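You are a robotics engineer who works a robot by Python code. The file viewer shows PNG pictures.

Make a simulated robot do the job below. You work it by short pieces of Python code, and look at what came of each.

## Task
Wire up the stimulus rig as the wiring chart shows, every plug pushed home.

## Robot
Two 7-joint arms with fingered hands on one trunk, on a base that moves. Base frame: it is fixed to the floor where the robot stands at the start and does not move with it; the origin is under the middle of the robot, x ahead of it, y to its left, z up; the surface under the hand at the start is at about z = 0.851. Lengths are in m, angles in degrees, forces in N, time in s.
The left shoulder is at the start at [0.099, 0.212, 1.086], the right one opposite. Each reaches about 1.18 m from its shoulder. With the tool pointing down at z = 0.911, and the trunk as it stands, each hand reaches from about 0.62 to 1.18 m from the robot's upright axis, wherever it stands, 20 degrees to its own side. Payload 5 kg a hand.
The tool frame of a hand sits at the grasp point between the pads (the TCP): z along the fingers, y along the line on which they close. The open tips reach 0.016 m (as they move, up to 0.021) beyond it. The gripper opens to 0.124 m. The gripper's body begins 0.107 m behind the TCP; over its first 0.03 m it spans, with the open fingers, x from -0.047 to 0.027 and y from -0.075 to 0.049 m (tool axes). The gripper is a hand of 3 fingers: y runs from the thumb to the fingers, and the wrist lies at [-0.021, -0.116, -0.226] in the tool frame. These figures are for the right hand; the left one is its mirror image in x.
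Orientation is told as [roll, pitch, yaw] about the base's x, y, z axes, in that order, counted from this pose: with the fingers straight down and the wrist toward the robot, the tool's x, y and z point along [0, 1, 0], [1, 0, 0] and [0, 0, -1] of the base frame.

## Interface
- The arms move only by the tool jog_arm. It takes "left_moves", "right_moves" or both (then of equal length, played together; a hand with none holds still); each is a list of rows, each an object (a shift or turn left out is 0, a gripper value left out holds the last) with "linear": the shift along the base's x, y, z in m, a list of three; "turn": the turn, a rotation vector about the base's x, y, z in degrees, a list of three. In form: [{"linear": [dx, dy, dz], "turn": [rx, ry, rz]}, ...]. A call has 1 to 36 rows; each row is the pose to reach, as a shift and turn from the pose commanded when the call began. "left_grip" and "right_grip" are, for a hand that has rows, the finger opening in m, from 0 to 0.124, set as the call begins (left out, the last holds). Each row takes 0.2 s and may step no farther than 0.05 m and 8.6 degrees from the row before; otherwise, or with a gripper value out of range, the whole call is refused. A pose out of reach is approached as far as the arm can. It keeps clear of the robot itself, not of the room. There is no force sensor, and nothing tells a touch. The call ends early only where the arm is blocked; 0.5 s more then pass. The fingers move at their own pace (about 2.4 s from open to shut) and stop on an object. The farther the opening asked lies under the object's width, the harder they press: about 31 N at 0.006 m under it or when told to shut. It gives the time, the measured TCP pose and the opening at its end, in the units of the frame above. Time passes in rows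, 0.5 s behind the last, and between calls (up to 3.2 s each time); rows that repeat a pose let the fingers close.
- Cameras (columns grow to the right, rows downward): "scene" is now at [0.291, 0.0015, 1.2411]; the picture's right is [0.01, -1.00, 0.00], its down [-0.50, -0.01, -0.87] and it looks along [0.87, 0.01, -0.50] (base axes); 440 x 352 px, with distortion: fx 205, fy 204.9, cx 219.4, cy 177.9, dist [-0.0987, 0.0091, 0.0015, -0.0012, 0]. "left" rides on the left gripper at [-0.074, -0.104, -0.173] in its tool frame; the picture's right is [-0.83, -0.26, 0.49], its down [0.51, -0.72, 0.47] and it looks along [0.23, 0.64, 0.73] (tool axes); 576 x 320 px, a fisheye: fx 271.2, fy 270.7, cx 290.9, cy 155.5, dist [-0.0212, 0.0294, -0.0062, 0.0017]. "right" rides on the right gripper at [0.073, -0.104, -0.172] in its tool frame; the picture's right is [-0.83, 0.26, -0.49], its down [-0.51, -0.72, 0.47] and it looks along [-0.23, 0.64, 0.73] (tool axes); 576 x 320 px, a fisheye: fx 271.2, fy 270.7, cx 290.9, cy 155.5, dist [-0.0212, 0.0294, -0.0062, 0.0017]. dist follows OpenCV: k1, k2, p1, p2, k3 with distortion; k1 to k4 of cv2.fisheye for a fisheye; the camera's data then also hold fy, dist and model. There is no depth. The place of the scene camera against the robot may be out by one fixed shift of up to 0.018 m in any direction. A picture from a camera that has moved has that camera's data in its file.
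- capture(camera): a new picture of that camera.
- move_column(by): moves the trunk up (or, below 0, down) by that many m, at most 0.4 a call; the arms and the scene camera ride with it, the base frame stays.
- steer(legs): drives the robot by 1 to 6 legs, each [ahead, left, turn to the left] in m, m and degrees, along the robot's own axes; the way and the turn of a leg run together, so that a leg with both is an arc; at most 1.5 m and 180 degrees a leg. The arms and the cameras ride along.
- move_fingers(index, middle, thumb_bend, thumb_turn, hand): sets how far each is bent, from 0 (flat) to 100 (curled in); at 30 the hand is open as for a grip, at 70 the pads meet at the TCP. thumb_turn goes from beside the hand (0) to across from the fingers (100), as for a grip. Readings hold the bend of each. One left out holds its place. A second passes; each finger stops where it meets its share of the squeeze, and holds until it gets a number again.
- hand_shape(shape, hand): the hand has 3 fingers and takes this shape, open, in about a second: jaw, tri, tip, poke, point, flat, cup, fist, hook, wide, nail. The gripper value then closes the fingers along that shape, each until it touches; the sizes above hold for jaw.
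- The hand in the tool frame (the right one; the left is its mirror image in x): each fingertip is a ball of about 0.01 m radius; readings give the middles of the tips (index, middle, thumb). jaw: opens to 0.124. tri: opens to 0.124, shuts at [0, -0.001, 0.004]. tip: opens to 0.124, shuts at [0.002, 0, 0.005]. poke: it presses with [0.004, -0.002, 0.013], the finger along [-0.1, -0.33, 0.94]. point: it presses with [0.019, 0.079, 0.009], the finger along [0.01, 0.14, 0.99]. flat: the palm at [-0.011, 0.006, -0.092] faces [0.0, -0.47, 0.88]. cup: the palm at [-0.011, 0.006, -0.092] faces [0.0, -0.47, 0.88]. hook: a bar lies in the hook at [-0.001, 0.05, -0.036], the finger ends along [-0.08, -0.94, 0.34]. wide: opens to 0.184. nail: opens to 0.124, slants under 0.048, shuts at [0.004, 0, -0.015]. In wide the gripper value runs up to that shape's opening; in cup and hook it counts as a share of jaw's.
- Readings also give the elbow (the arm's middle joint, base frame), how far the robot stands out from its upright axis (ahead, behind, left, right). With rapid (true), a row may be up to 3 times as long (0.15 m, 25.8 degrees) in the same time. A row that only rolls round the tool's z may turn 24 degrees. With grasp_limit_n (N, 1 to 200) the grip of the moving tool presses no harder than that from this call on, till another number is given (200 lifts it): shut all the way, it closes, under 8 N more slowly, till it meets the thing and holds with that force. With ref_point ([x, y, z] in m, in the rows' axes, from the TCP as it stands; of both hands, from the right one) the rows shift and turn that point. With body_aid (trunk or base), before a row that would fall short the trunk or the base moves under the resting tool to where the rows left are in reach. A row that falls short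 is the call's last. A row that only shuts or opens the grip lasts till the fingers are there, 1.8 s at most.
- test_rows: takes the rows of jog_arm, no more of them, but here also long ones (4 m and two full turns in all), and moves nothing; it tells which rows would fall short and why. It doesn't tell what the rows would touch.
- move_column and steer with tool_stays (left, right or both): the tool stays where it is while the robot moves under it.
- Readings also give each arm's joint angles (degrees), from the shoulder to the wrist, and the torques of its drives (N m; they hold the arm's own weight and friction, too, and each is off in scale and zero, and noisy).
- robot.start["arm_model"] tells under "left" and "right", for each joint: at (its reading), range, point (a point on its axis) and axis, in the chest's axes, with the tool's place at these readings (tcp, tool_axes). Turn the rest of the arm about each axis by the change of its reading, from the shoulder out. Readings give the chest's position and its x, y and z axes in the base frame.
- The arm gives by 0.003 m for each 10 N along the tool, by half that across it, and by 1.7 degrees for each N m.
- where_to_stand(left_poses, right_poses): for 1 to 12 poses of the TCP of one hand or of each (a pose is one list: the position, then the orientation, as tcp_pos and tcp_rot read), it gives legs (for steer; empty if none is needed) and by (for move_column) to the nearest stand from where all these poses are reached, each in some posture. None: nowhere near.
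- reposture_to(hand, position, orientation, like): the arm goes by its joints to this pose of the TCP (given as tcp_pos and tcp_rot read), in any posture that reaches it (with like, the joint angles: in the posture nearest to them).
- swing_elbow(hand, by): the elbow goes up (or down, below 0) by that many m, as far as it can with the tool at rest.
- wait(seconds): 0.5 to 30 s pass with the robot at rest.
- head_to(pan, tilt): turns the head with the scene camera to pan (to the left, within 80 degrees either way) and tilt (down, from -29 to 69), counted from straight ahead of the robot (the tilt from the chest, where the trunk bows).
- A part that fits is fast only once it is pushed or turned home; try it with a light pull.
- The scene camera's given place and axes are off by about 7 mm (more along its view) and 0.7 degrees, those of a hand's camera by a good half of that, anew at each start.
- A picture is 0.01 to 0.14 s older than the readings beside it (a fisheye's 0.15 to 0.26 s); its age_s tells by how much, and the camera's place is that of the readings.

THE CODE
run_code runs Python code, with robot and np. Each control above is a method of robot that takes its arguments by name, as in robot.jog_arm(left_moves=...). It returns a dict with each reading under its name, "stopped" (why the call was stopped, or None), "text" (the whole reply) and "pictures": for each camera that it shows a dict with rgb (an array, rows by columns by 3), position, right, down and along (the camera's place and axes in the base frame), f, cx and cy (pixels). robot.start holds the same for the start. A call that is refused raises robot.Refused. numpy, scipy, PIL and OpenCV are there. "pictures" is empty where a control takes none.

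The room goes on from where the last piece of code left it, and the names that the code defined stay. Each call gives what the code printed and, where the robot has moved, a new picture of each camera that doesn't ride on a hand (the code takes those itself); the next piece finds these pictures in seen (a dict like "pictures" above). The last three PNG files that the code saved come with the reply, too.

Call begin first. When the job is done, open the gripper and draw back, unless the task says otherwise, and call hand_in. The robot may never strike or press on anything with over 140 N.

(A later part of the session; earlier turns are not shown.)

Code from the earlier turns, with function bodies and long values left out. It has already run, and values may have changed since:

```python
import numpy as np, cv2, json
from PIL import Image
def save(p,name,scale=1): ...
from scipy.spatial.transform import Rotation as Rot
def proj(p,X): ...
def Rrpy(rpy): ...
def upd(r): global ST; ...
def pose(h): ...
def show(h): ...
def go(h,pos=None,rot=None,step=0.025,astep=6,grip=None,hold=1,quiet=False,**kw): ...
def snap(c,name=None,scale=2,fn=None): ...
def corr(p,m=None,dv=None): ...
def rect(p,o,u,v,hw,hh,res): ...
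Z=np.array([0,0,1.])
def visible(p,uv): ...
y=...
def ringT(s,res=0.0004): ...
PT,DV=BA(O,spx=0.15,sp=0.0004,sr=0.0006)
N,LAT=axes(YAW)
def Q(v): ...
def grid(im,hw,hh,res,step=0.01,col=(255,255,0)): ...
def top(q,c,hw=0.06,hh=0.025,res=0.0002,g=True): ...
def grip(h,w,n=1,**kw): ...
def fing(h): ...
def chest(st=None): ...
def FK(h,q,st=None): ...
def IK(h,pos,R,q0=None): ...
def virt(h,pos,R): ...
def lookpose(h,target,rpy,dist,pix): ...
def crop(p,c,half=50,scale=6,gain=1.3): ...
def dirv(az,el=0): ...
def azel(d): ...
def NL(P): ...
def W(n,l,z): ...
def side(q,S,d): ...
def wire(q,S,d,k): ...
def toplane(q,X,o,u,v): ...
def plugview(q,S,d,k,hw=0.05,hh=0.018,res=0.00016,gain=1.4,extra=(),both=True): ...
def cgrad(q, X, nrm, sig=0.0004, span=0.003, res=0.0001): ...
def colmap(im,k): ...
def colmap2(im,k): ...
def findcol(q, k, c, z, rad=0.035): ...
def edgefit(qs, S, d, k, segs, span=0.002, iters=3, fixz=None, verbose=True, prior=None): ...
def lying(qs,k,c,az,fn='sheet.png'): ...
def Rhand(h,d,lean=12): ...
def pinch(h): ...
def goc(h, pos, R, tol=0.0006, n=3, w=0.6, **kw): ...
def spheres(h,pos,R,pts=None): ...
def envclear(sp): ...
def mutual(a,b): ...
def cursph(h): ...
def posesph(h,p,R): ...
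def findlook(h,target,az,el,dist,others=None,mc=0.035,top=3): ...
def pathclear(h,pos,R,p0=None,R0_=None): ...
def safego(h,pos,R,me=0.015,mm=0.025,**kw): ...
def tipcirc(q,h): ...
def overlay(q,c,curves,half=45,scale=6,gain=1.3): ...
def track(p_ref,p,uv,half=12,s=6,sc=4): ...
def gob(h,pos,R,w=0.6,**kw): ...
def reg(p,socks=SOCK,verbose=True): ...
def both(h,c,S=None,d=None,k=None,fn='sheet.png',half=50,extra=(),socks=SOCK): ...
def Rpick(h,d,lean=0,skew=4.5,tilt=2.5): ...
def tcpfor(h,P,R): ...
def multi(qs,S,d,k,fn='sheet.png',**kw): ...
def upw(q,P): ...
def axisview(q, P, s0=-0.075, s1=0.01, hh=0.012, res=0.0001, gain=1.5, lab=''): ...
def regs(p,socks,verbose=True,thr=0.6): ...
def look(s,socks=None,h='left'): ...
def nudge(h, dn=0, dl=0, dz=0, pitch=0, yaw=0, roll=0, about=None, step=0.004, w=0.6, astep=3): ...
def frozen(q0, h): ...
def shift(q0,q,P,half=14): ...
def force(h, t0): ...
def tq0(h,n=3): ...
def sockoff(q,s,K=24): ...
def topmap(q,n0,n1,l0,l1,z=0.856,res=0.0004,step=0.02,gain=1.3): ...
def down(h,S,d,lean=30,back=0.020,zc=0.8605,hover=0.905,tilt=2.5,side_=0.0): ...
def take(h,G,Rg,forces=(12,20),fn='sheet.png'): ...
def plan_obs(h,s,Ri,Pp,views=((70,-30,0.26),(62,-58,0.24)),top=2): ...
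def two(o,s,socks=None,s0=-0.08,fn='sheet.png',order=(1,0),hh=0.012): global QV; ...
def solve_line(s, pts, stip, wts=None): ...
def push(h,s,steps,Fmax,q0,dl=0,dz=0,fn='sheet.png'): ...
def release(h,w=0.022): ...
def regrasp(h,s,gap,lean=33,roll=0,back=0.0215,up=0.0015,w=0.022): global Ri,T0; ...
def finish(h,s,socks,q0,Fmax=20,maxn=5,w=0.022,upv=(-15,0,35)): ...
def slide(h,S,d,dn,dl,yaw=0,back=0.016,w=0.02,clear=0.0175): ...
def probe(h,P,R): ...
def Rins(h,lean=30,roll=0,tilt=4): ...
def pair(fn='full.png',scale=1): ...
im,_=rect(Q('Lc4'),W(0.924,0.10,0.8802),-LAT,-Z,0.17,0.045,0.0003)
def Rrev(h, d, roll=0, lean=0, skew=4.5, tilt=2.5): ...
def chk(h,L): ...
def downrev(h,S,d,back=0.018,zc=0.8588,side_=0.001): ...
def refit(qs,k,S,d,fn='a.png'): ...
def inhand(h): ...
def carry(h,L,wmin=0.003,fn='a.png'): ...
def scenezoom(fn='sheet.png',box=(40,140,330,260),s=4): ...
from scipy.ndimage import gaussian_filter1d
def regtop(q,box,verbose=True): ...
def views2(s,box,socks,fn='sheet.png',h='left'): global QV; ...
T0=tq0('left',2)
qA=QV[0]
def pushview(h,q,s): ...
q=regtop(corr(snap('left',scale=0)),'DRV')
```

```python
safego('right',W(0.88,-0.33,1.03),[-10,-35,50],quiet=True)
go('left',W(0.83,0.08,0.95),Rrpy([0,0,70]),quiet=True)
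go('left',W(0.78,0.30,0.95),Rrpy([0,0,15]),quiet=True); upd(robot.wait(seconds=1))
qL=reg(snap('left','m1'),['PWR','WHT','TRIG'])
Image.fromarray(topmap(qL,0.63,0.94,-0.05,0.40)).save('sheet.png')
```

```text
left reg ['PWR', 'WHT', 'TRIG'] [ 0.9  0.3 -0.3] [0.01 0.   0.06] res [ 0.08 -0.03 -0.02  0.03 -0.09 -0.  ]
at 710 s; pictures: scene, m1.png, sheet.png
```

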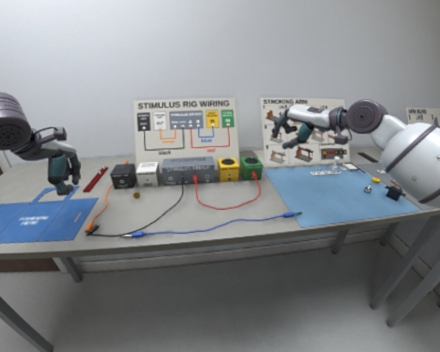

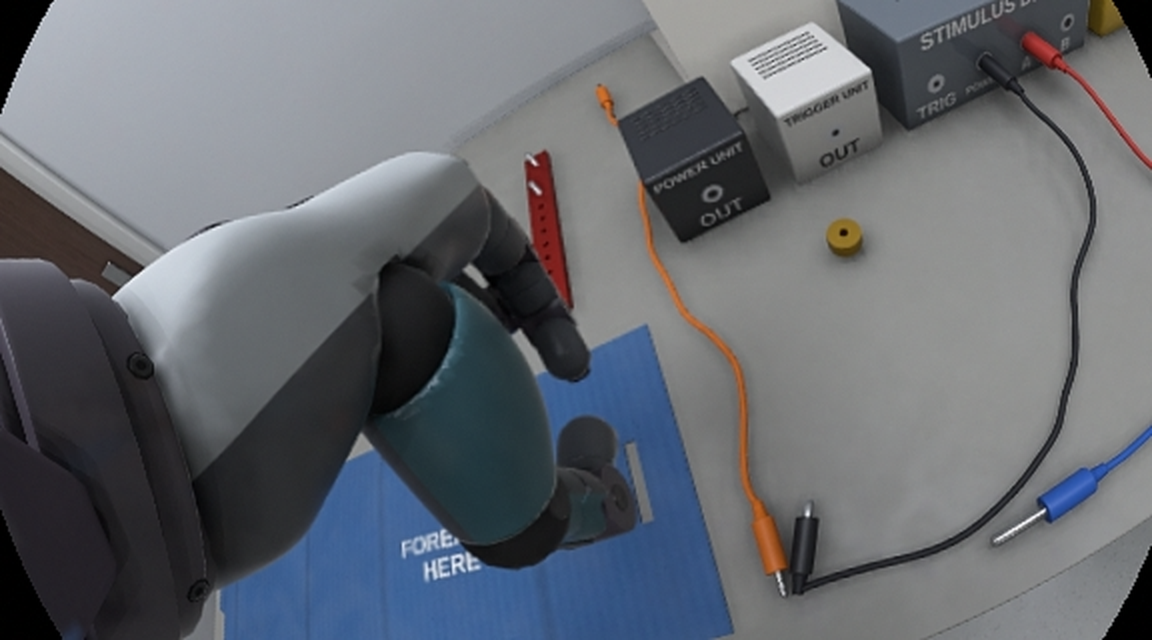

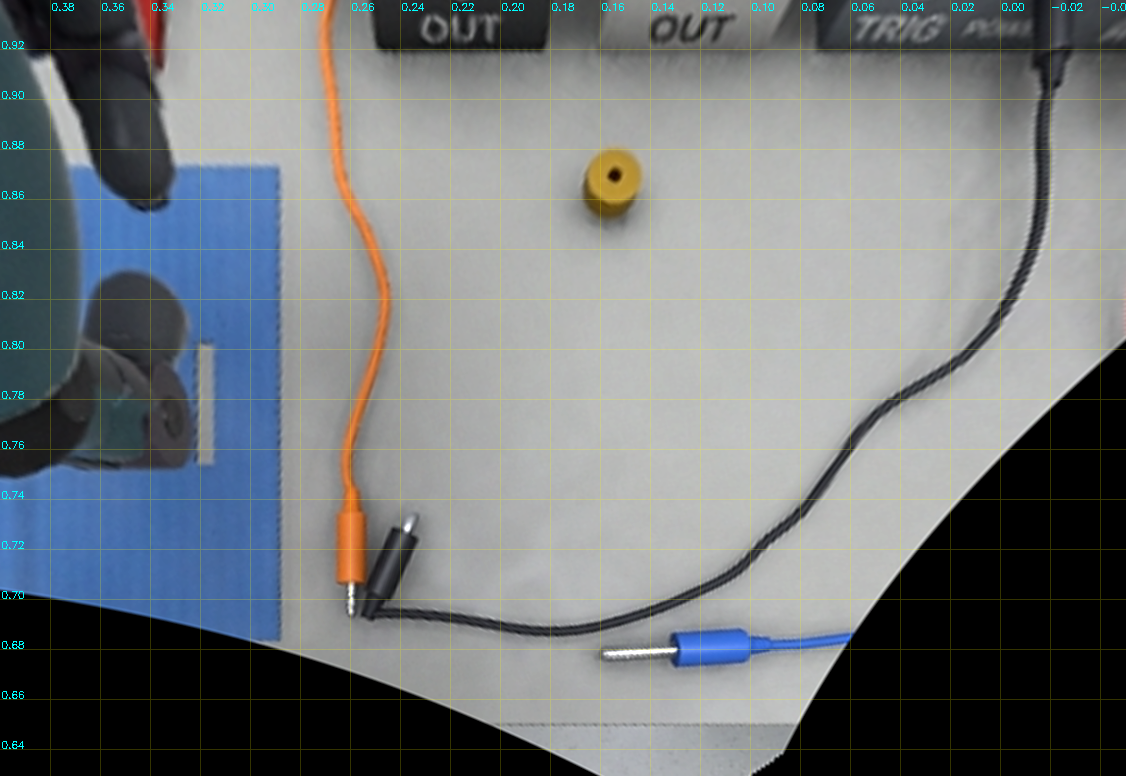

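```python
S0_=W(0.7275,0.2365,0.8557); S,d=refit([qL],'black',S0_,dirv(-16))
for nm,R,p in (('slide norm',Rpick('left',d),S-0.012*d),('slide rev',Rrev('left',d),S-0.012*d),('pick rev',Rrev('left',dirv(0)),W(0.72,0.18,0.859)),('pick rev',Rrev('left',dirv(0)),W(0.76,0.18,0.859)),('pick rev',Rrev('left',dirv(0)),W(0.80,0.18,0.859)),('pick rev',Rrev('left',dirv(-30)),W(0.74,0.18,0.859))):
    print(nm); chk('left',[(tcpfor('left',p+Z*0.04,R),R),(tcpfor('left',p,R),R)])
```

```text
S [0.6829 0.3453 0.8557] NL [0.7273 0.238  0.8557] az,el [-15.2  -0. ] [(-0.0065, np.float64(0.0)), (-0.014, np.float64(0.0)), (-0.0215, np.float64(0.0)), ('end', 0, np.float64(-0.3)), ('end', -0.028, np.float64(-0.3))]
slide norm
[0.7192 0.2383 0.8808] [   0.   -3. -101.] err 0.0000 [ 138.   67. -107.   95.  134.  -74.  -81.] elbow [0.3141 0.6375 1.1463]
[0.7192 0.2383 0.8408] [   0.   -3. -101.] err 0.0000 [ 135.   66. -108.   95.  133.  -71.  -83.] elbow [0.3178 0.6364 1.1349]
every row is in reach
slide rev
[0.7134 0.2475 0.8808] [-0. -3. 79.] err 0.0002 [ 142.   57. -112.  119.   69. -109.  138.] elbow [0.3781 0.5929 1.1814]
[0.7134 0.2475 0.8408] [-0. -3. 79.] err 0.0000 [ 139.   56. -113.  119.   66. -107.  140.] elbow [0.3843 0.5909 1.1661]
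every row is in reach
pick rev
[0.716  0.1837 0.8841] [ 0. -2. 95.] err 0.0000 [ 140.   46. -110.  112.   81. -115.  156.] elbow [0.4419 0.534  1.1896]
[0.716  0.1837 0.8441] [ 0. -2. 95.] err 0.0000 [ 137.   46. -111.  112.   79. -112.  157.] elbow [0.4476 0.5317 1.1719]
every row is in reach
pick rev
[0.756  0.1837 0.8841] [ 0. -2. 95.] err 0.0000 [ 138.   44. -108.  106.   79. -114.  151.] elbow [0.4533 0.5229 1.1828]
[0.756  0.1837 0.8441] [ 0. -2. 95.] err 0.0000 [ 136.   44. -109.  105.   77. -112.  153.] elbow [0.4583 0.5209 1.165 ]
every row is in reach
pick rev
[0.796  0.1837 0.8841] [ 0. -2. 95.] err 0.0000 [ 138.   42. -108.   99.   77. -113.  147.] elbow [0.4658 0.508  1.1823]
[0.796  0.1837 0.8441] [ 0. -2. 95.] err 0.0000 [ 135.   42. -109.   99.   76. -111.  148.] elbow [0.4705 0.506  1.1643]
every row is in reach
pick rev
[0.7383 0.1852 0.8841] [-0. -2. 65.] err 0.0000 [ 142.   51. -111.  118.   65. -103.  128.] elbow [0.4092 0.5654 1.192 ]
[0.7383 0.1852 0.8441] [-0. -2. 65.] err 0.0000 [ 139.   51. -113.  118.   62. -101.  131.] elbow [0.4158 0.563  1.1753]
every row is in reach
at 710 s; pictures: scene, a.png
```

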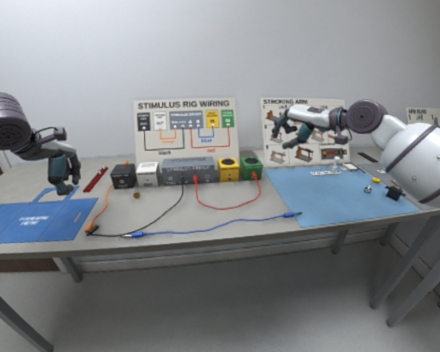

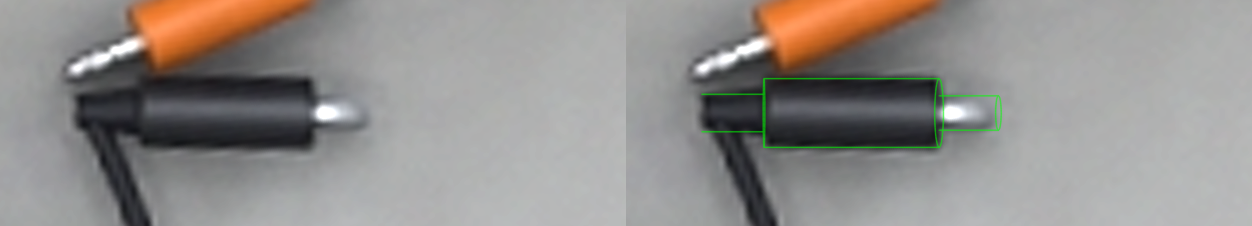

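```python
go('left',W(0.73,0.26,0.94),Rrpy([0,0,-50]),quiet=True)
slide('left',S,d,40,-68,yaw=0,back=0.011,w=0.02,clear=0.0115)
upd(robot.hand_shape(shape='nail',hand='left')); release('left',0.021)
go('left',W(0.76,0.26,0.95),Rrpy([0,0,-40]),quiet=True)
go('left',W(0.78,0.30,0.95),Rrpy([0,0,15]),quiet=True); upd(robot.wait(seconds=1))
qL=reg(snap('left',scale=0),['PWR','WHT','TRIG'])
Image.fromarray(topmap(qL,0.63,0.94,-0.05,0.40)).save('sheet.png')
```

```text
left tip w 0.018 bend [62.0, 93.0, 64.0, 100.0] tips [[-0.0012, 0.0194, 0.0052], [0.0126, -0.0038, -0.0572], [0.0, -0.0195, 0.0043]]
left NL [0.713  0.2347 0.8997] err mm [-1.1  0.2 -0.3] deg [-0.2 -0.2 -0. ] tq [28.99, -1.44, 17.13, -1.86, 1.41, 0.14, 0.13]
left NL [0.7152 0.2344 0.8724] err mm [1.1 0.3 0.4] deg [-0.2 -0.2 -0. ] tq [28.81, 0.16, 17.11, -1.72, 1.38, 0.01, 0.08]
left NL [0.714  0.234  0.8681] err mm [-0.  -0.3  0.6] deg [-0.2 -0.2  0.1] tq [29.05, 0.4, 17.06, -1.68, 1.43, 0.02, 0.07]
left tip w 0.0063 bend [66.0, 93.0, 68.0, 100.0] tips [[-0.0025, 0.0142, 0.0066], [0.0126, -0.0038, -0.0572], [0.0004, -0.0144, 0.0039]]
left NL [0.754  0.1657 0.8677] err NL mm [-0.  -0.5 -0.3] tq [32.98, 0.03, 16.68, -1.82, 1.18, 0.09, 0.05] w 0.0066
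left tip w 0.0066 bend [65.0, 93.0, 68.0, 100.0] tips [[-0.0025, 0.0142, 0.0066], [0.0126, -0.0038, -0.0572], [0.0002, -0.0138, 0.0041]]
left tip w 0.0242 bend [61.0, 93.0, 62.0, 100.0] tips [[-0.002, 0.0219, 0.0058], [0.0126, -0.0038, -0.0572], [-0.0001, -0.0227, 0.003]]
left NL [0.7556 0.1641 0.9021] err NL mm [ 1.5 -2.2 -0.9] tq [33.06, -0.86, 17.16, -2.14, 1.37, 0.14, 0.06] w 0.0247
left nail w 0.0212 bend [72.0, 93.0, 50.0, 100.0] tips [[-0.0043, 0.0202, -0.015], [0.0126, -0.0038, -0.0572], [-0.0031, -0.0223, -0.0161]]
left reg ['PWR', 'WHT', 'TRIG'] [ 0.2  0.7 -0.7] [0.02 0.02 0.05] res [ 0.05 -0.02 -0.02  0.06 -0.07 -0.01]
at 749 s; pictures: scene, sheet.png
```

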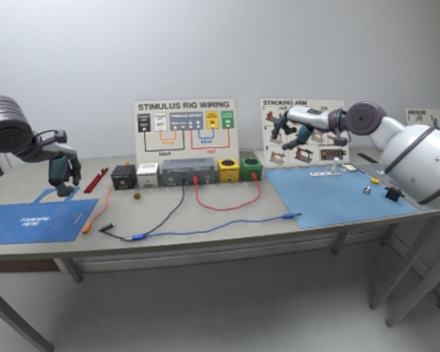

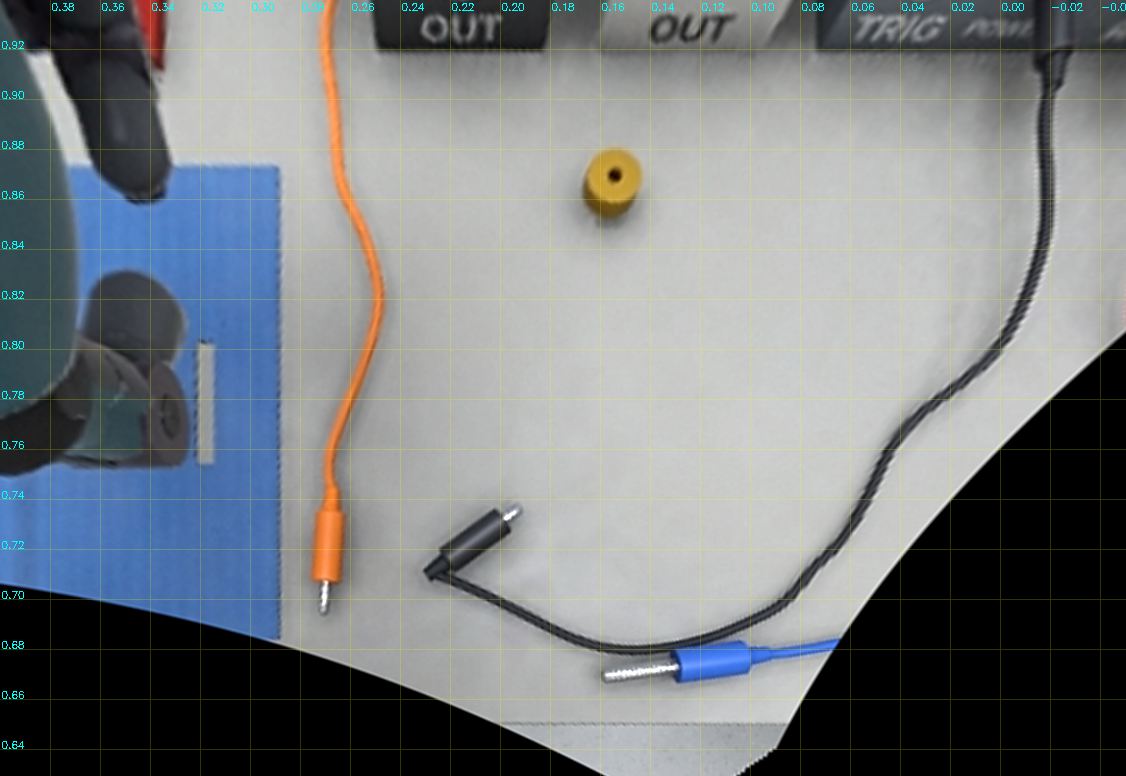

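```python
S,d=refit([qL],'black',W(0.7325,0.1995,0.8557),dirv(-45))
Rg=Rrev('left',d); G=S-0.017*d
release('left',0.019)
gob('left',tcpfor('left',np.r_[G[:2],0.912],Rg),Rg,w=1.0)
q=corr(snap('left',scale=0)); S2,d2=refit([q],'black',S,d,'b.png')
if np.linalg.norm(S2-S)<0.004:
    G,Rg=downrev('left',S2,d2,back=0.017,zc=0.858,side_=0.002)
    q=corr(snap('left',scale=0)); Image.fromarray(overlay(q,G,[(tipcirc(q,'left'),(255,255,0)),(wire(q,S2,d2,'black'),(0,255,0))],55,6,1.7)).save('sheet.png')
```

```text
S [0.6938 0.3074 0.8557] NL [0.7323 0.199  0.8557] az,el [-44.9  -0. ] [(-0.0065, np.float64(0.0)), (-0.014, np.float64(-0.1)), (-0.0215, np.float64(0.0)), ('end', 0, np.float64(-0.2)), ('end', -0.028, np.float64(-0.2))]
left nail w 0.0184 bend [72.0, 93.0, 50.0, 100.0] tips [[-0.0053, 0.0203, -0.0142], [0.0126, -0.0038, -0.0572], [-0.0031, -0.0212, -0.0164]]
left NL [0.7212 0.2181 0.8959] err mm [-0.7 -0.1 -1.2] deg [ 0.1 -0.1 -0.1] tq [27.22, 0.14, 15.74, -1.84, -1.02, -0.36, 0.07]
S [0.6937 0.3064 0.8557] NL [0.732  0.1979 0.8557] az,el [-44.8  -0. ] [(-0.0065, np.float64(0.0)), (-0.014, np.float64(0.0)), (-0.0215, np.float64(-0.1)), ('end', 0, np.float64(0.1)), ('end', -0.028, np.float64(0.2))]
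left NL [0.7223 0.2195 0.87  ] err mm [-1.   1.  -0.1] deg [ 0.1 -0.1 -0.1] tq [27.06, -0.64, 15.53, -1.41, -1.01, -0.4, 0.07]
left NL [0.7234 0.2183 0.8538] err mm [ 0.3 -0.   0.7] deg [ 0.1 -0.1 -0.1] tq [27.64, -0.13, 15.59, -1.27, -1.0, -0.43, 0.09]
left NL [0.7242 0.2183 0.8474] err mm [1.1 0.1 0.3] deg [ 0.1 -0.1 -0.2] tq [27.55, 0.54, 15.59, -1.16, -0.96, -0.44, 0.06]
   F [-0.2  0.2 -0.1]
left NL [0.724  0.2183 0.8465] err mm [0.8 0.1 1.4] deg [ 0.1 -0.1 -0.2] tq [27.21, -0.11, 15.26, -1.12, -0.92, -0.46, 0.03]
   F [-0.2  0.2 -0.4]
left NL [0.7242 0.2188 0.8443] err mm [1.  0.6 1.2] deg [-0.1 -0.1 -0.1] tq [25.75, 0.56, 14.23, -1.36, -0.7, -0.45, 0.01]
   F [ 0.1  0.6 -2.9]
left nail w 0.0189 bend [72.0, 93.0, 50.0, 100.0] tips [[-0.0053, 0.0203, -0.0142], [0.0126, -0.0038, -0.0572], [-0.0026, -0.0206, -0.0173]]
at 761 s; pictures: scene, a.png, b.png, sheet.png
```

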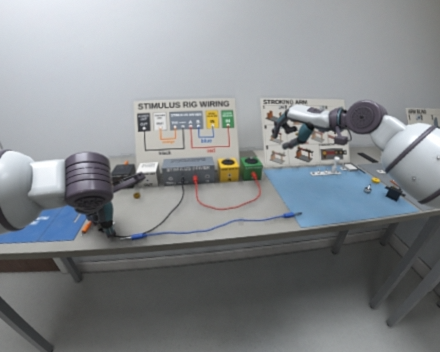

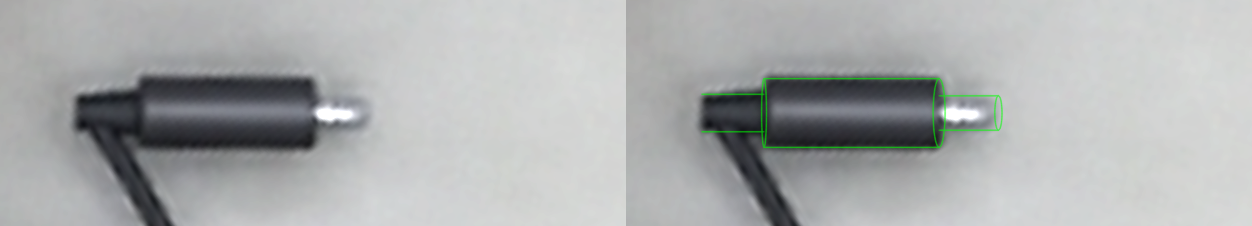

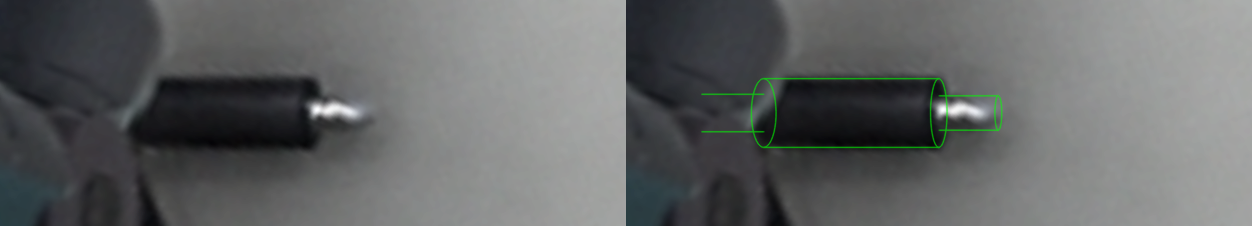

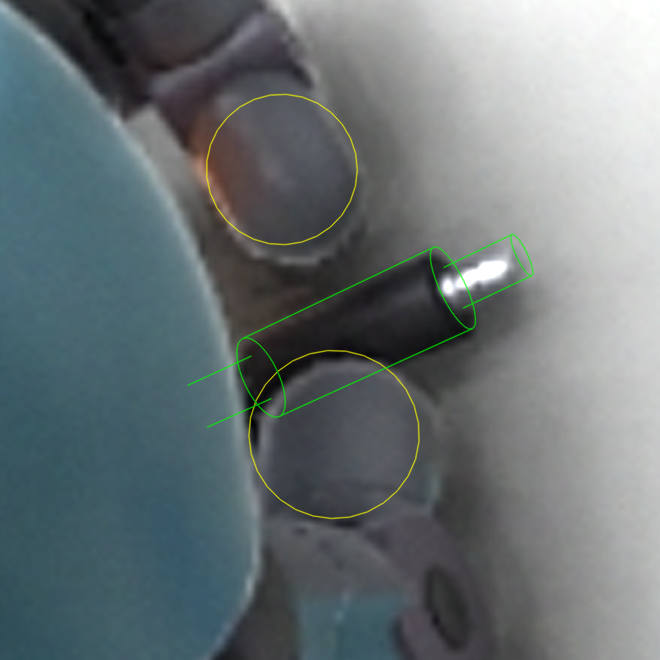

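```python
take('left',G,Rg,(9,),fn='a.png')
carry('left',[(W(0.755,0.218,0.89),Rrev('left',dirv(-25),-4)),(W(0.785,0.22,0.895),Rrev('left',N,-10))],fn='b.png')
scenezoom()
```

```text
left nail w 0.0058 bend [75.0, 100.0, 50.0, 100.0] tips [[-0.0054, 0.0113, -0.0138], [0.0132, -0.0033, -0.0686], [-0.0031, -0.0152, -0.0171]]
left NL [0.7238 0.2178 0.8552] err mm [ 0.7 -0.4  1.1] deg [ 0.1  0.  -0.1] tq [27.04, -0.41, 15.67, -1.11, -1.01, -0.42, 0.07]
left nail w 0.0057 bend [75.0, 100.0, 50.0, 100.0] tips [[-0.0054, 0.0113, -0.0138], [0.0132, -0.0033, -0.0686], [-0.0031, -0.0152, -0.0171]]
left nail w 0.0046 bend [75.0, 100.0, 50.0, 100.0] tips [[-0.0054, 0.0113, -0.0138], [0.0132, -0.0034, -0.0706], [-0.0031, -0.0152, -0.0171]]
left NL [0.7234 0.2177 0.8699] err mm [ 0.4 -0.6 -1.2] deg [ 0.1  0.  -0.1] tq [27.61, -0.13, 15.62, -1.37, -1.03, -0.41, 0.06]
left nail w 0.0046 bend [75.0, 100.0, 50.0, 100.0] tips [[-0.0054, 0.0113, -0.0138], [0.0132, -0.0034, -0.0706], [-0.0031, -0.0152, -0.0171]]
left NL [0.7516 0.2218 0.8756] err mm [-0.6 -0.5  0.6] deg [-0.1  0.1 -0.1] tq [30.64, 0.5, 16.34, -1.75, -0.74, -0.54, 0.04]
   w 0.0046 [127.2, 56.5, -94.7, 114.3, 61.3, -108.1, 123.1]
left NL [0.7804 0.2198 0.8794] err mm [ 0.1 -0.6 -0.4] deg [0.1 0.1 0.1] tq [35.3, 0.6, 16.43, -1.65, -0.44, -0.87, 0.04]
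   w 0.0046 [126.4, 50.4, -92.1, 99.7, 76.9, -115.5, 149.1]
at 775 s; pictures: scene, a.png, b.png, sheet.png
```

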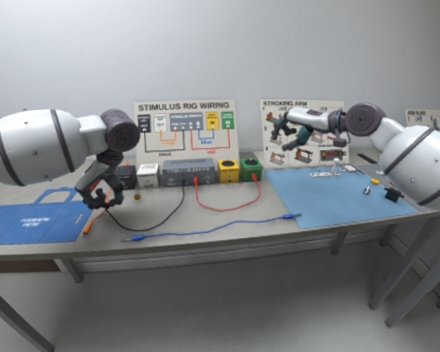

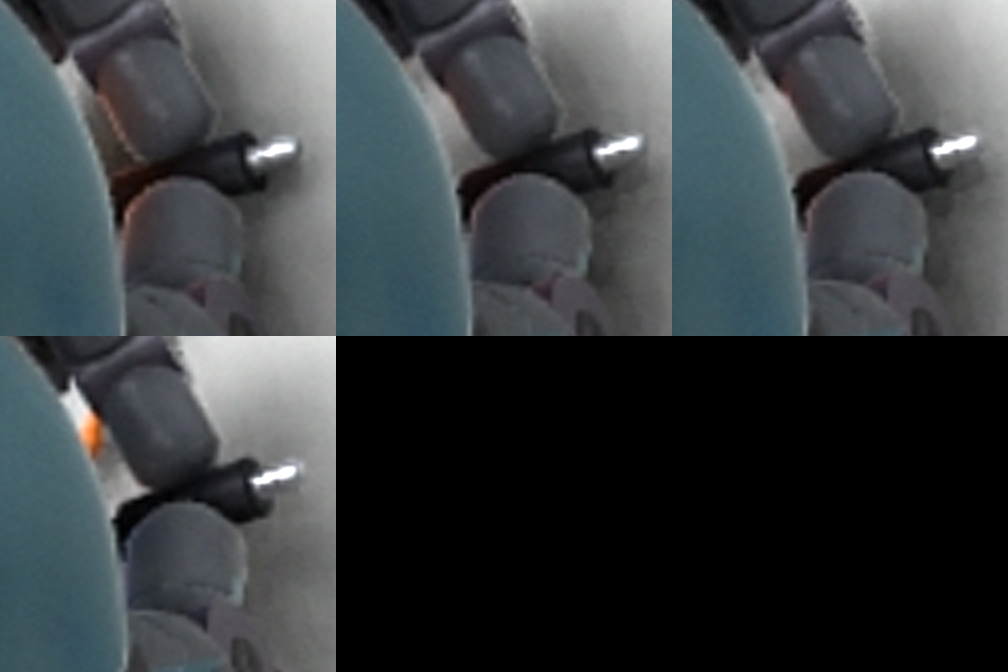

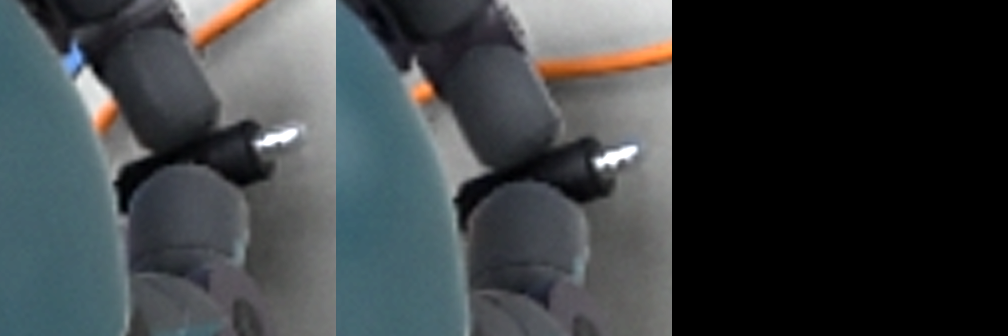

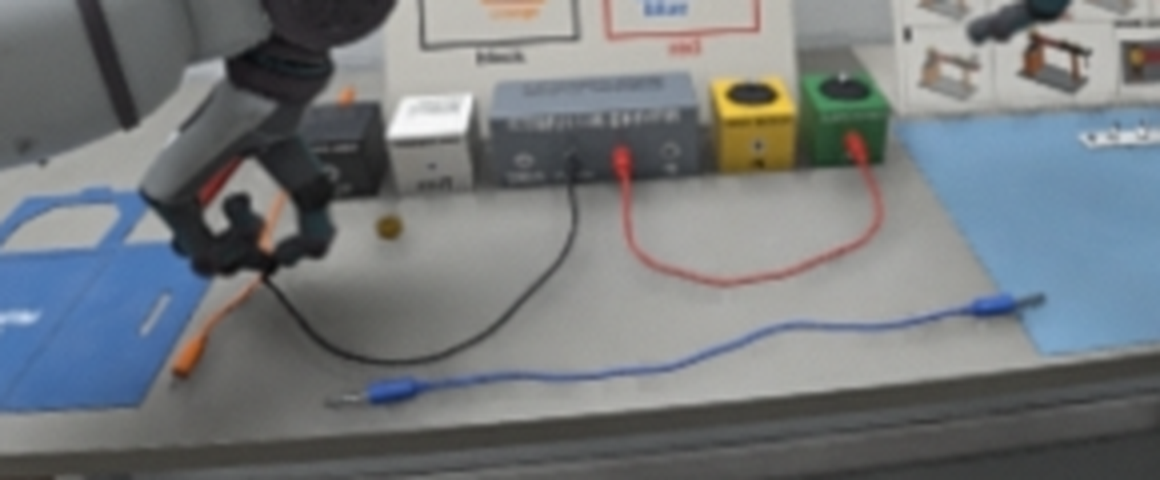

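```python
r=upd(robot.swing_elbow(hand='left',by=0.04)); show('left')
Ri=Rrev('left',N,-10); rZ=Rot.from_rotvec(np.radians(-10)*N).apply(Z)
Pp=PT['PWR']-N*0.044+rZ*0.006
carry('left',[(W(0.84,0.216,0.893),Ri),(Pp,Ri)])
OB=plan_obs('left','PWR',Ri,Pp,views=((70,-20,0.30),(70,-22,0.34),(66,-15,0.34),(62,-20,0.32)))
scenezoom()
```

```text
left pos [0.7403, 0.335, 0.8788] rot [0.9, 7.3, 103.3] w 0.0046 q [131.1, 50.2, -98.4, 99.7, 79.7, -112.4, 149.8] t 775.7
left NL [0.8362 0.2166 0.8795] err mm [0.7 0.3 1.7] deg [0.1 0.1 0.1] tq [38.39, 0.03, 16.18, -2.4, -0.48, -0.85, 0.06]
   w 0.0046 [130.1, 46.0, -97.6, 89.9, 77.4, -111.3, 143.9]
left NL [0.8767 0.2173 0.8711] err mm [0.8 0.3 0.4] deg [ 0.2 -0.  -0. ] tq [40.8, 0.43, 15.71, -2.34, -0.54, -0.81, 0.07]
   w 0.0046 [128.9, 42.5, -97.3, 81.8, 75.4, -109.6, 139.3]
view 70 -20 0.3
[-40, -50, 90] [1.0237 0.2058 1.009 ] pix [58. 97.] clear 0.027 0.039 [ 99.   7. -45.  61. 106. -27. -80.]
view 70 -22 0.34
[-10, -50, 70] [1.0149 0.182  0.9851] pix [ 79. 149.] clear 0.032 0.074 [100.   8. -45.  58. 105. -35. -62.]
[-30, -40, 80] [1.0293 0.164  0.9872] pix [87. 70.] clear 0.028 0.070 [104.  12. -54.  62.  93. -29. -58.]
view 66 -15 0.34
no pose 6
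view 62 -20 0.32
[-20, -50, 70] [0.9936 0.1769 0.9807] pix [ 81. 128.] clear 0.025 0.056 [101.  16. -58.  72.  91. -18. -43.]
[-40, -40, 80] [1.0028 0.1618 0.9916] pix [93. 56.] clear 0.040 0.042 [104.  18. -63.  75.  63. -19. -28.]
at 779 s; pictures: scene, a.png, sheet.png
```

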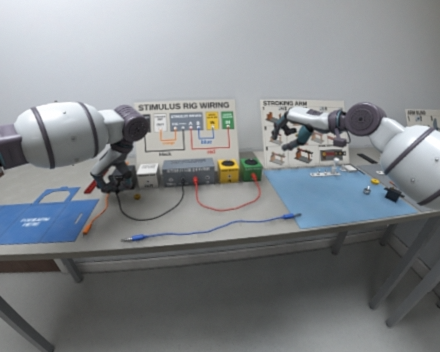

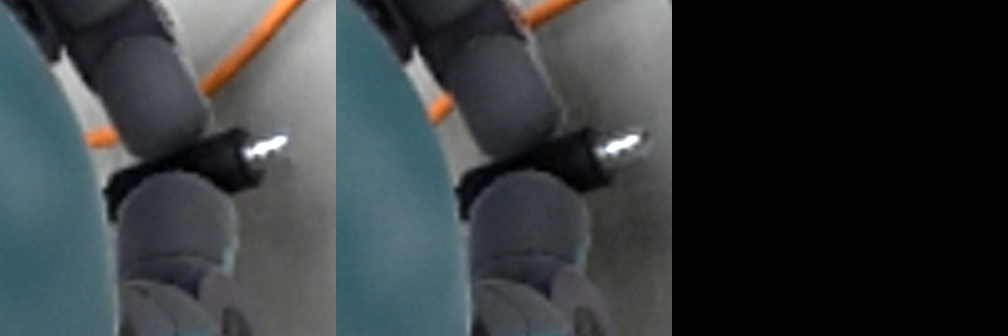

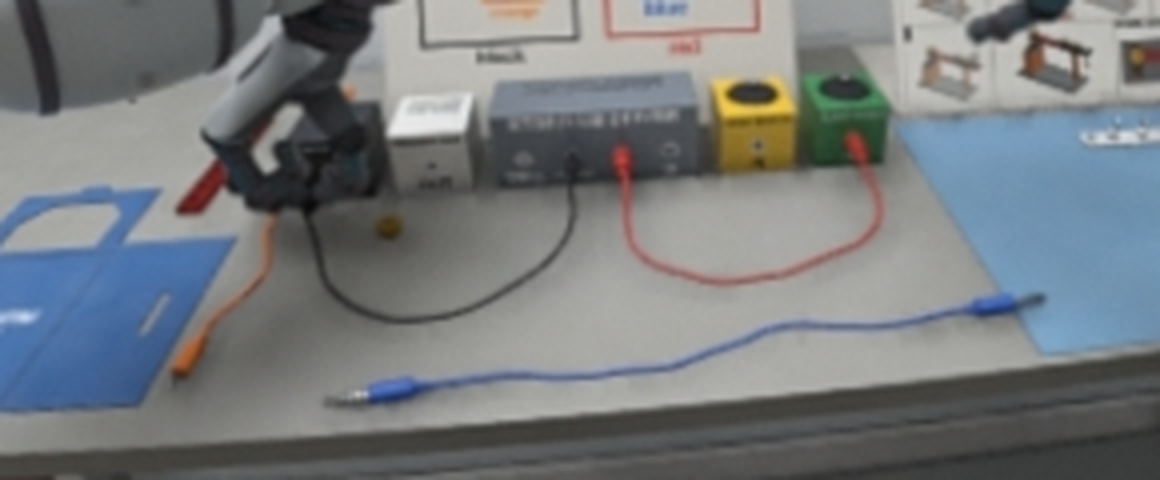

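```python
safego('right',W(0.97,-0.12,1.01),[-10,-45,65],quiet=True)
safego('right',*OB[1][0],quiet=True); upd(robot.wait(seconds=1.2))
views2('PWR','PWR',['PWR','TRIG'])
regtop(corr(snap('left',scale=0)),'WHT')
pair(scale=1.3)
```

```text
PWR score 0.70 [ 1.75 -2.39]
   TRIG score 0.91 [ 0.81 -1.01]
  top PWR off -0.75 mm, vent length 49.7
  top WHT off -4.35 mm, vent length 54.9
at 785 s; pictures: scene, sheet.png, full.png
```

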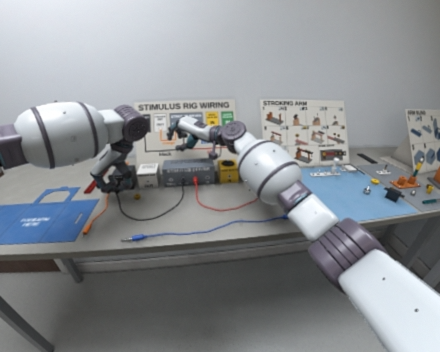

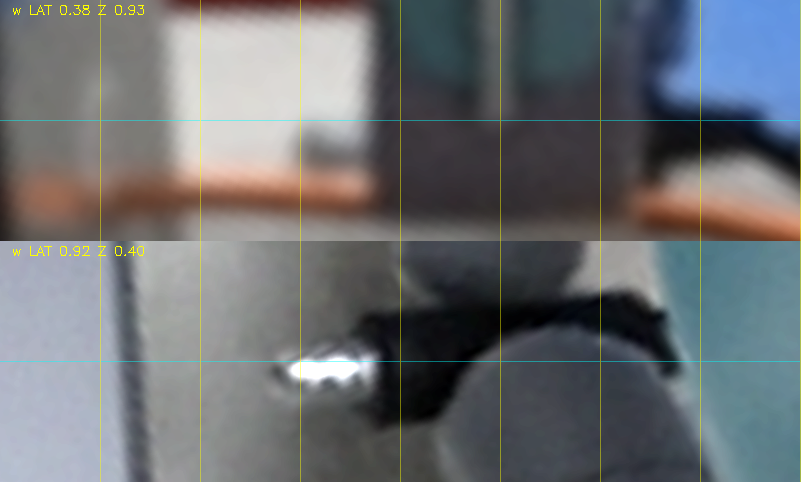

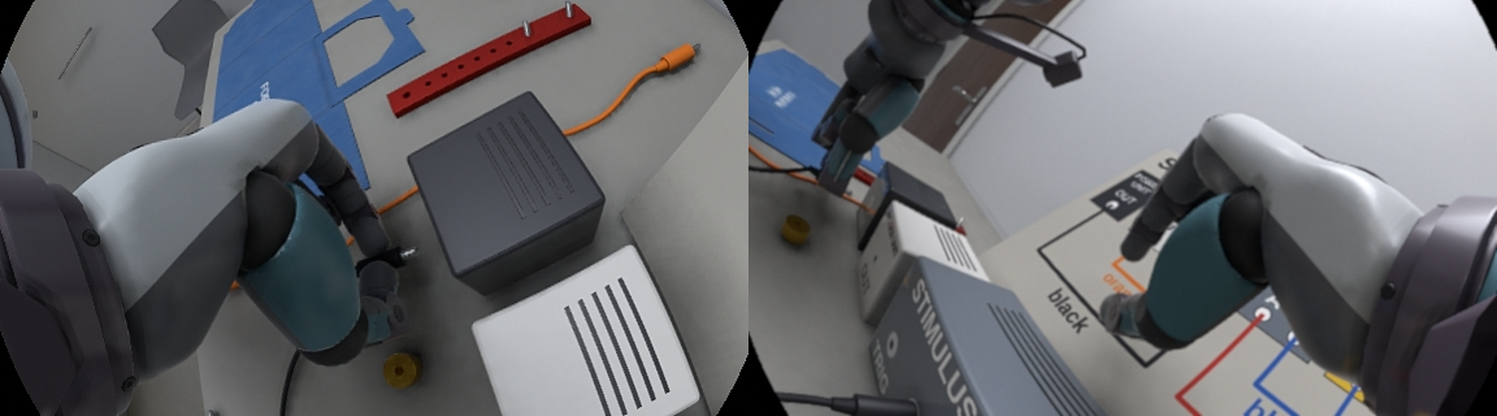

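```python
nudge('left',10,0.3,1.8,yaw=5.2,about=PT['PWR']+W(-18,-0.5,-2)/1000)
views2('PWR','PWR',['WHT','TRIG'])
print(sockoff(QV[0],'PWR')[0]-proj(QV[0],PT['PWR']))
im,_=rect(QV[1],W(0.955,0.1707,0.913),-LAT,-N,0.085,0.045,0.00015); im=np.ascontiguousarray(np.clip(im*1.3,0,255).astype(np.uint8))
for s in ('PWR','WHT'):
    for dl in (-0.034,-0.0245,0.0245,0.034):
        x=int(round((0.1707+0.085-(PT[s]@LAT+dl))/0.00015)); cv2.line(im,(x,0),(x,im.shape[0]),(255,0,0),1)
y=int((0.955+0.045-0.9242)/0.00015); cv2.line(im,(0,y),(im.shape[1],y),(255,0,0),1)
Image.fromarray(im).save('a.png')
```

```text
left NL [0.887  0.2157 0.872 ] err NL mm [ 1.3  1.1 -0.5] tq [41.93, -0.44, 15.52, -3.35, -0.49, -0.9, 0.01] w 0.0046
   WHT score 0.95 [ 0.86 -1.18]
   TRIG score 0.91 [ 0.78 -1.06]
  top PWR off 1.10 mm, vent length 50.4
Traceback (most recent call last):
  File "code92", line 4, in <module>
    print(sockoff(QV[0],'PWR')[0]-proj(QV[0],PT['PWR']))
          ~~~~~~~~~~~~~~~~~~~~~~~^~~~~~~~~~~~~~~~~~~~~~
TypeError: unsupported operand type(s) for -: 'NoneType' and 'float'
at 787 s; pictures: scene, sheet.png
```

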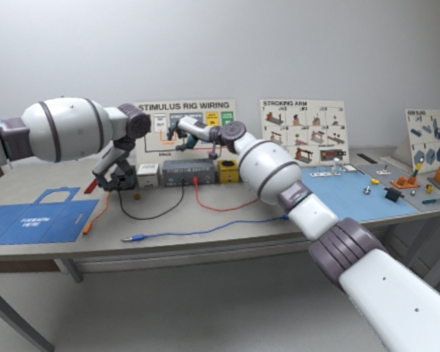

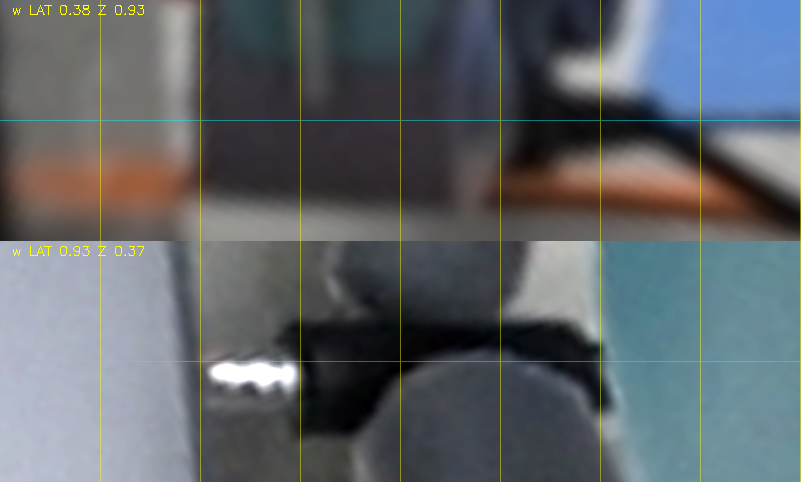

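```python
def topcheck(q,fn='a.png'):
    im,_=rect(q,W(0.955,0.1707,0.913),-LAT,-N,0.085,0.045,0.00015); im=np.ascontiguousarray(np.clip(im*1.3,0,255).astype(np.uint8))
    for s in ('PWR','WHT'):
        for dl in (-0.034,-0.0245,0.0245,0.034):
            x=int(round((0.1707+0.085-(PT[s]@LAT+dl))/0.00015)); cv2.line(im,(x,0),(x,im.shape[0]),(255,0,0),1)
    y=int((0.955+0.045-0.9242)/0.00015); cv2.line(im,(0,y),(im.shape[1],y),(255,0,0),1)
    Image.fromarray(im).save(fn)
topcheck(QV[1])
OB=plan_obs('left','PWR',pose('left')[1],Pp,views=((78,-22,0.34),(78,-25,0.32),(80,-22,0.38),(76,-18,0.38)))
```

```text
view 78 -22 0.34
[0, -60, 70] [1.0357 0.2074 1.0113] pix [ 57. 204.] clear 0.027 0.069 [104.  -2. -31.  36. 119. -49. -82.]
[-10, -60, 80] [1.031  0.2109 1.0193] pix [ 59. 194.] clear 0.033 0.060 [104.  -3. -31.  36. 119. -51. -87.]
view 78 -25 0.32
no pose 0
view 80 -22 0.38
[-20, -50, 90] [1.0411 0.1799 1.0136] pix [ 82. 142.] clear 0.026 0.088 [109.  -1. -35.  32. 116. -56. -89.]
[-20, -60, 90] [1.0411 0.1787 1.0449] pix [ 51. 182.] clear 0.041 0.087 [107.  -2. -29.  32. 121. -56. -92.]
view 76 -18 0.38
[-10, -50, 80] [1.0226 0.1631 0.9751] pix [104. 141.] clear 0.027 0.100 [103.   4. -38.  43. 114. -52. -78.]
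[0, -60, 70] [1.0274 0.1605 1.0013] pix [ 74. 189.] clear 0.029 0.106 [100.   3. -32.  43. 119. -50. -79.]
at 787 s; pictures: a.png
```

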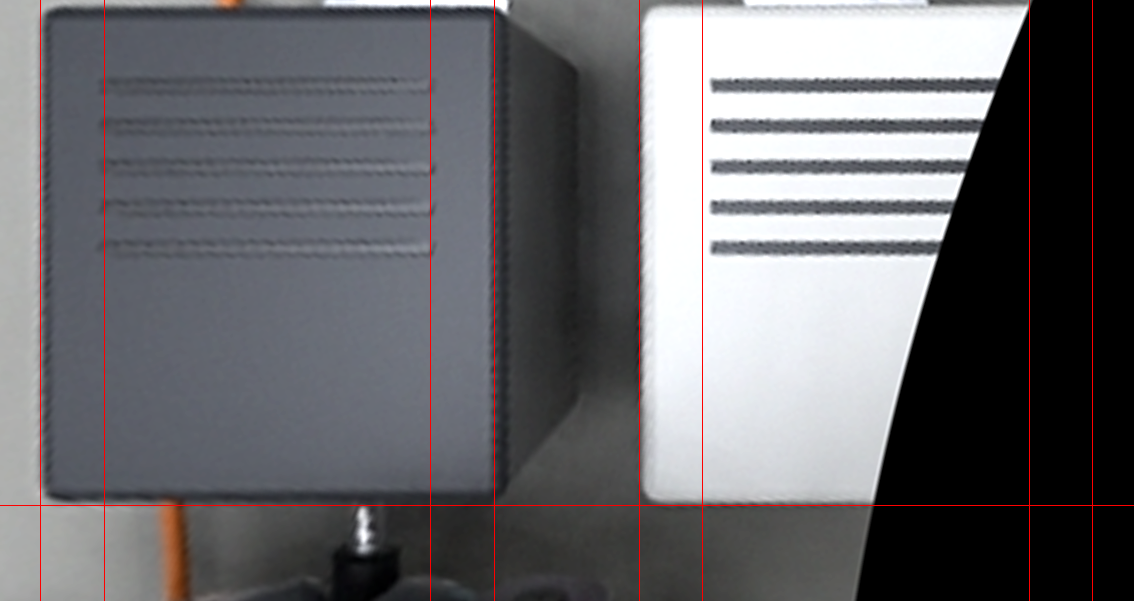

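```python
VENT={'DRV':((PT['POWER']+PT['A'])@LAT/2,0.9262,0.0652),'WHT':(PT['WHT']@LAT,0.9152,0.0245),'PWR':(PT['PWR']@LAT,0.9152,0.0245)}
def regtop(q,box=None,verbose=True):
    obs=[]
    for b,(l0,z,hv) in VENT.items():
        for sg in (1,-1):
            c=W(0.975,l0+sg*hv,z); res=0.0001
            im,uv=rect(q,c,sg*LAT,N,0.005,0.015,res)
            if not visible(q,uv).all(): continue
            g=im.astype(float).mean(2); g=g-gaussian_filter1d(g,30,axis=0); e=gaussian_filter1d(g.std(0),4,order=1)
            a=np.argmin(e[8:-8])+8; s_=g.std(0)
            if s_[:max(a-12,3)].mean()<2.0*s_[min(a+12,97):].mean(): continue
            X=c+sg*LAT*(a-50)*res; obs.append((b,sg,c,X))
    if not obs: print('  no top marks'); return q
    A=np.array([[1,-(c-q['position'])@LAT/(c-q['position'])[2]] for _,_,c,X in obs]); y=np.array([(c-X)@LAT for _,_,c,X in obs])
    x=np.linalg.lstsq(np.vstack([A/0.00015,np.diag([1/0.003,1/0.001])]),np.r_[y/0.00015,0,0],rcond=None)[0]
    if verbose: print('  top',[(b,sg) for b,sg,_,_ in obs],'shift l,z mm',np.round(x*1000,2),'res',np.round((A@x-y)*1000,2))
    q=dict(q); q['position']=q['position']+LAT*x[0]+Z*x[1]; return q
safego('right',*OB[3][0],quiet=True); upd(robot.wait(seconds=1.2))
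views2('PWR','PWR',['WHT','TRIG'])
save(QV[0],'right.png',2)
```

```text
WHT score 0.92 [ 1.14 -1.42]
   TRIG score 0.87 [ 1.17 -1.6 ]
  top [('WHT', 1), ('PWR', 1), ('PWR', -1)] shift l,z mm [ 0.56 -0.46] res [ 0.14  0.15 -0.29]
at 789 s; pictures: scene, sheet.png, right.png
```

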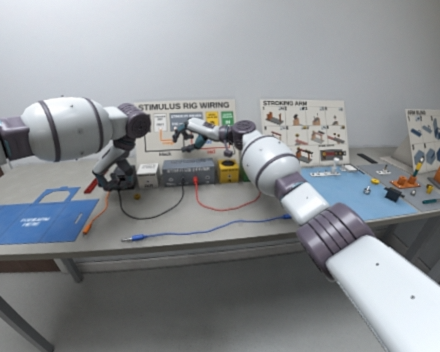

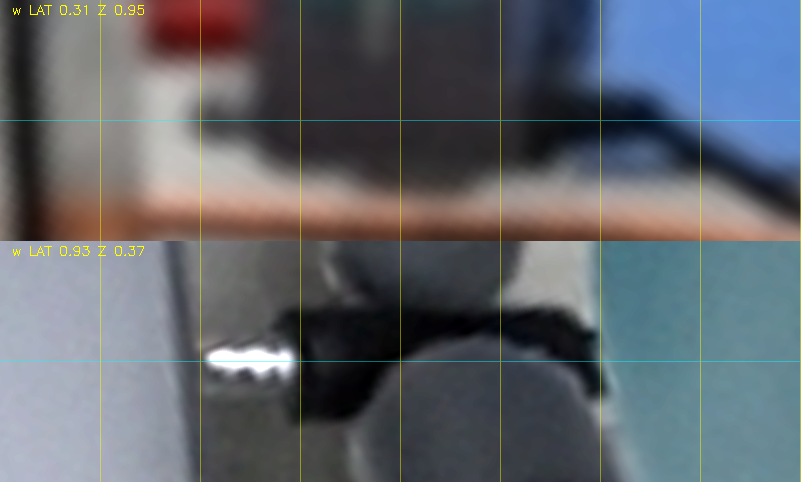

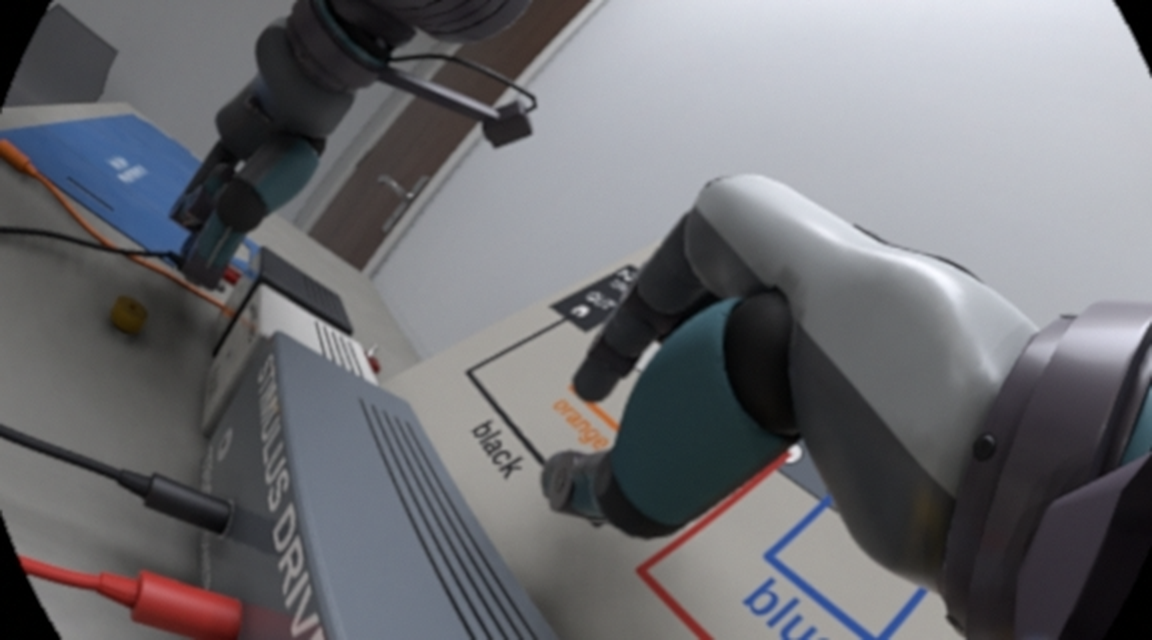

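```python
nudge('left',6,0.5,-0.4)
views2('PWR','PWR',['WHT','TRIG'])
T0=tq0('left',2); qA=QV[0]; BOX='PWR'
```

```text
left NL [0.8912 0.2157 0.873 ] err NL mm [-0.5  0.5  0.9] tq [42.07, -0.35, 15.12, -3.53, -0.49, -0.88, 0.08] w 0.0045
   WHT score 0.92 [ 1.12 -1.34]
   TRIG score 0.87 [ 1.12 -1.37]
  top [('WHT', 1), ('PWR', 1), ('PWR', -1)] shift l,z mm [ 1.08 -0.32] res [ 0.16  0.16 -0.33]
at 791 s; pictures: scene, sheet.png
```

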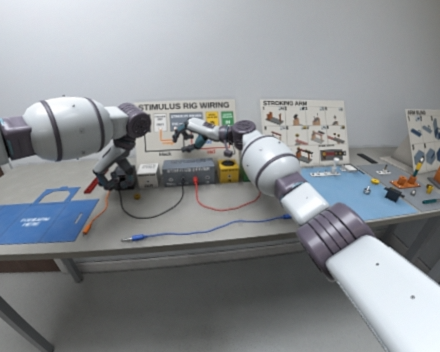

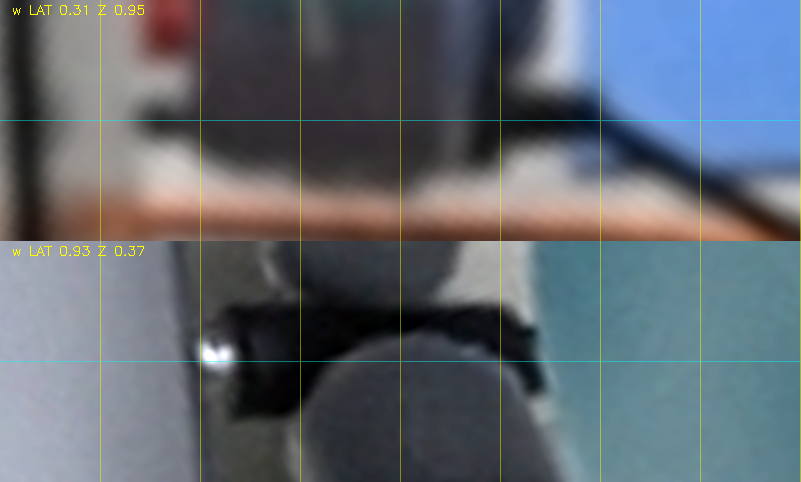

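```python
push('left','PWR',(3,2,2),5,qA,fn='a.png')
grip('left',0.0,2,grasp_limit_n=25); upd(robot.wait(seconds=0.5)); fing('left')
push('left','PWR',(2,2,2),12,qA,dz=-0.7)
```

```text
left NL [0.896  0.2155 0.8718] err NL mm [ 1.3  0.4 -0.3] tq [41.98, -0.7, 14.91, -3.75, -0.57, -0.9, 0.09] w 0.0043
   F [ 0.   0.5 -0.1]
left NL [0.8983 0.2154 0.8714] err NL mm [ 1.6  0.3 -0.7] tq [42.5, -0.35, 15.22, -3.93, -0.97, -0.28, 0.18] w 0.004
   F [ 3.   0.1 -0.6]
left NL [0.9002 0.2145 0.8721] err NL mm [ 1.5 -0.6  0. ] tq [43.2, -0.48, 15.51, -4.59, -1.24, 0.0, 0.24] w 0.0039
   F [ 4.7  0.1 -0.2]
left nail w 0.0008 bend [75.0, 100.0, 51.0, 100.0] tips [[-0.005, 0.01, -0.0138], [0.0132, -0.0034, -0.0706], [-0.0016, -0.0123, -0.0163]]
left NL [0.9007 0.2138 0.8714] err NL mm [ 0.  -1.3  0. ] tq [41.65, -0.73, 14.84, -4.52, -0.95, 0.06, 0.18] w 0.0007
   F [ 4.1 -0.2 -2.2]
left NL [0.9019 0.2146 0.8703] err NL mm [-0.7 -0.5 -1.1] tq [42.93, 0.07, 15.14, -5.33, -1.77, 0.61, 0.33] w 0.0007
   F [ 8.1  0.6 -1.8]
left NL [0.9024 0.2148 0.8706] err NL mm [-2.3 -0.4 -0.8] tq [44.22, -0.19, 15.62, -5.97, -2.1, 0.76, 0.42] w 0.0007
   F [ 9.5  0.8 -0.5]
at 801 s; pictures: scene, a.png, sheet.png
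```

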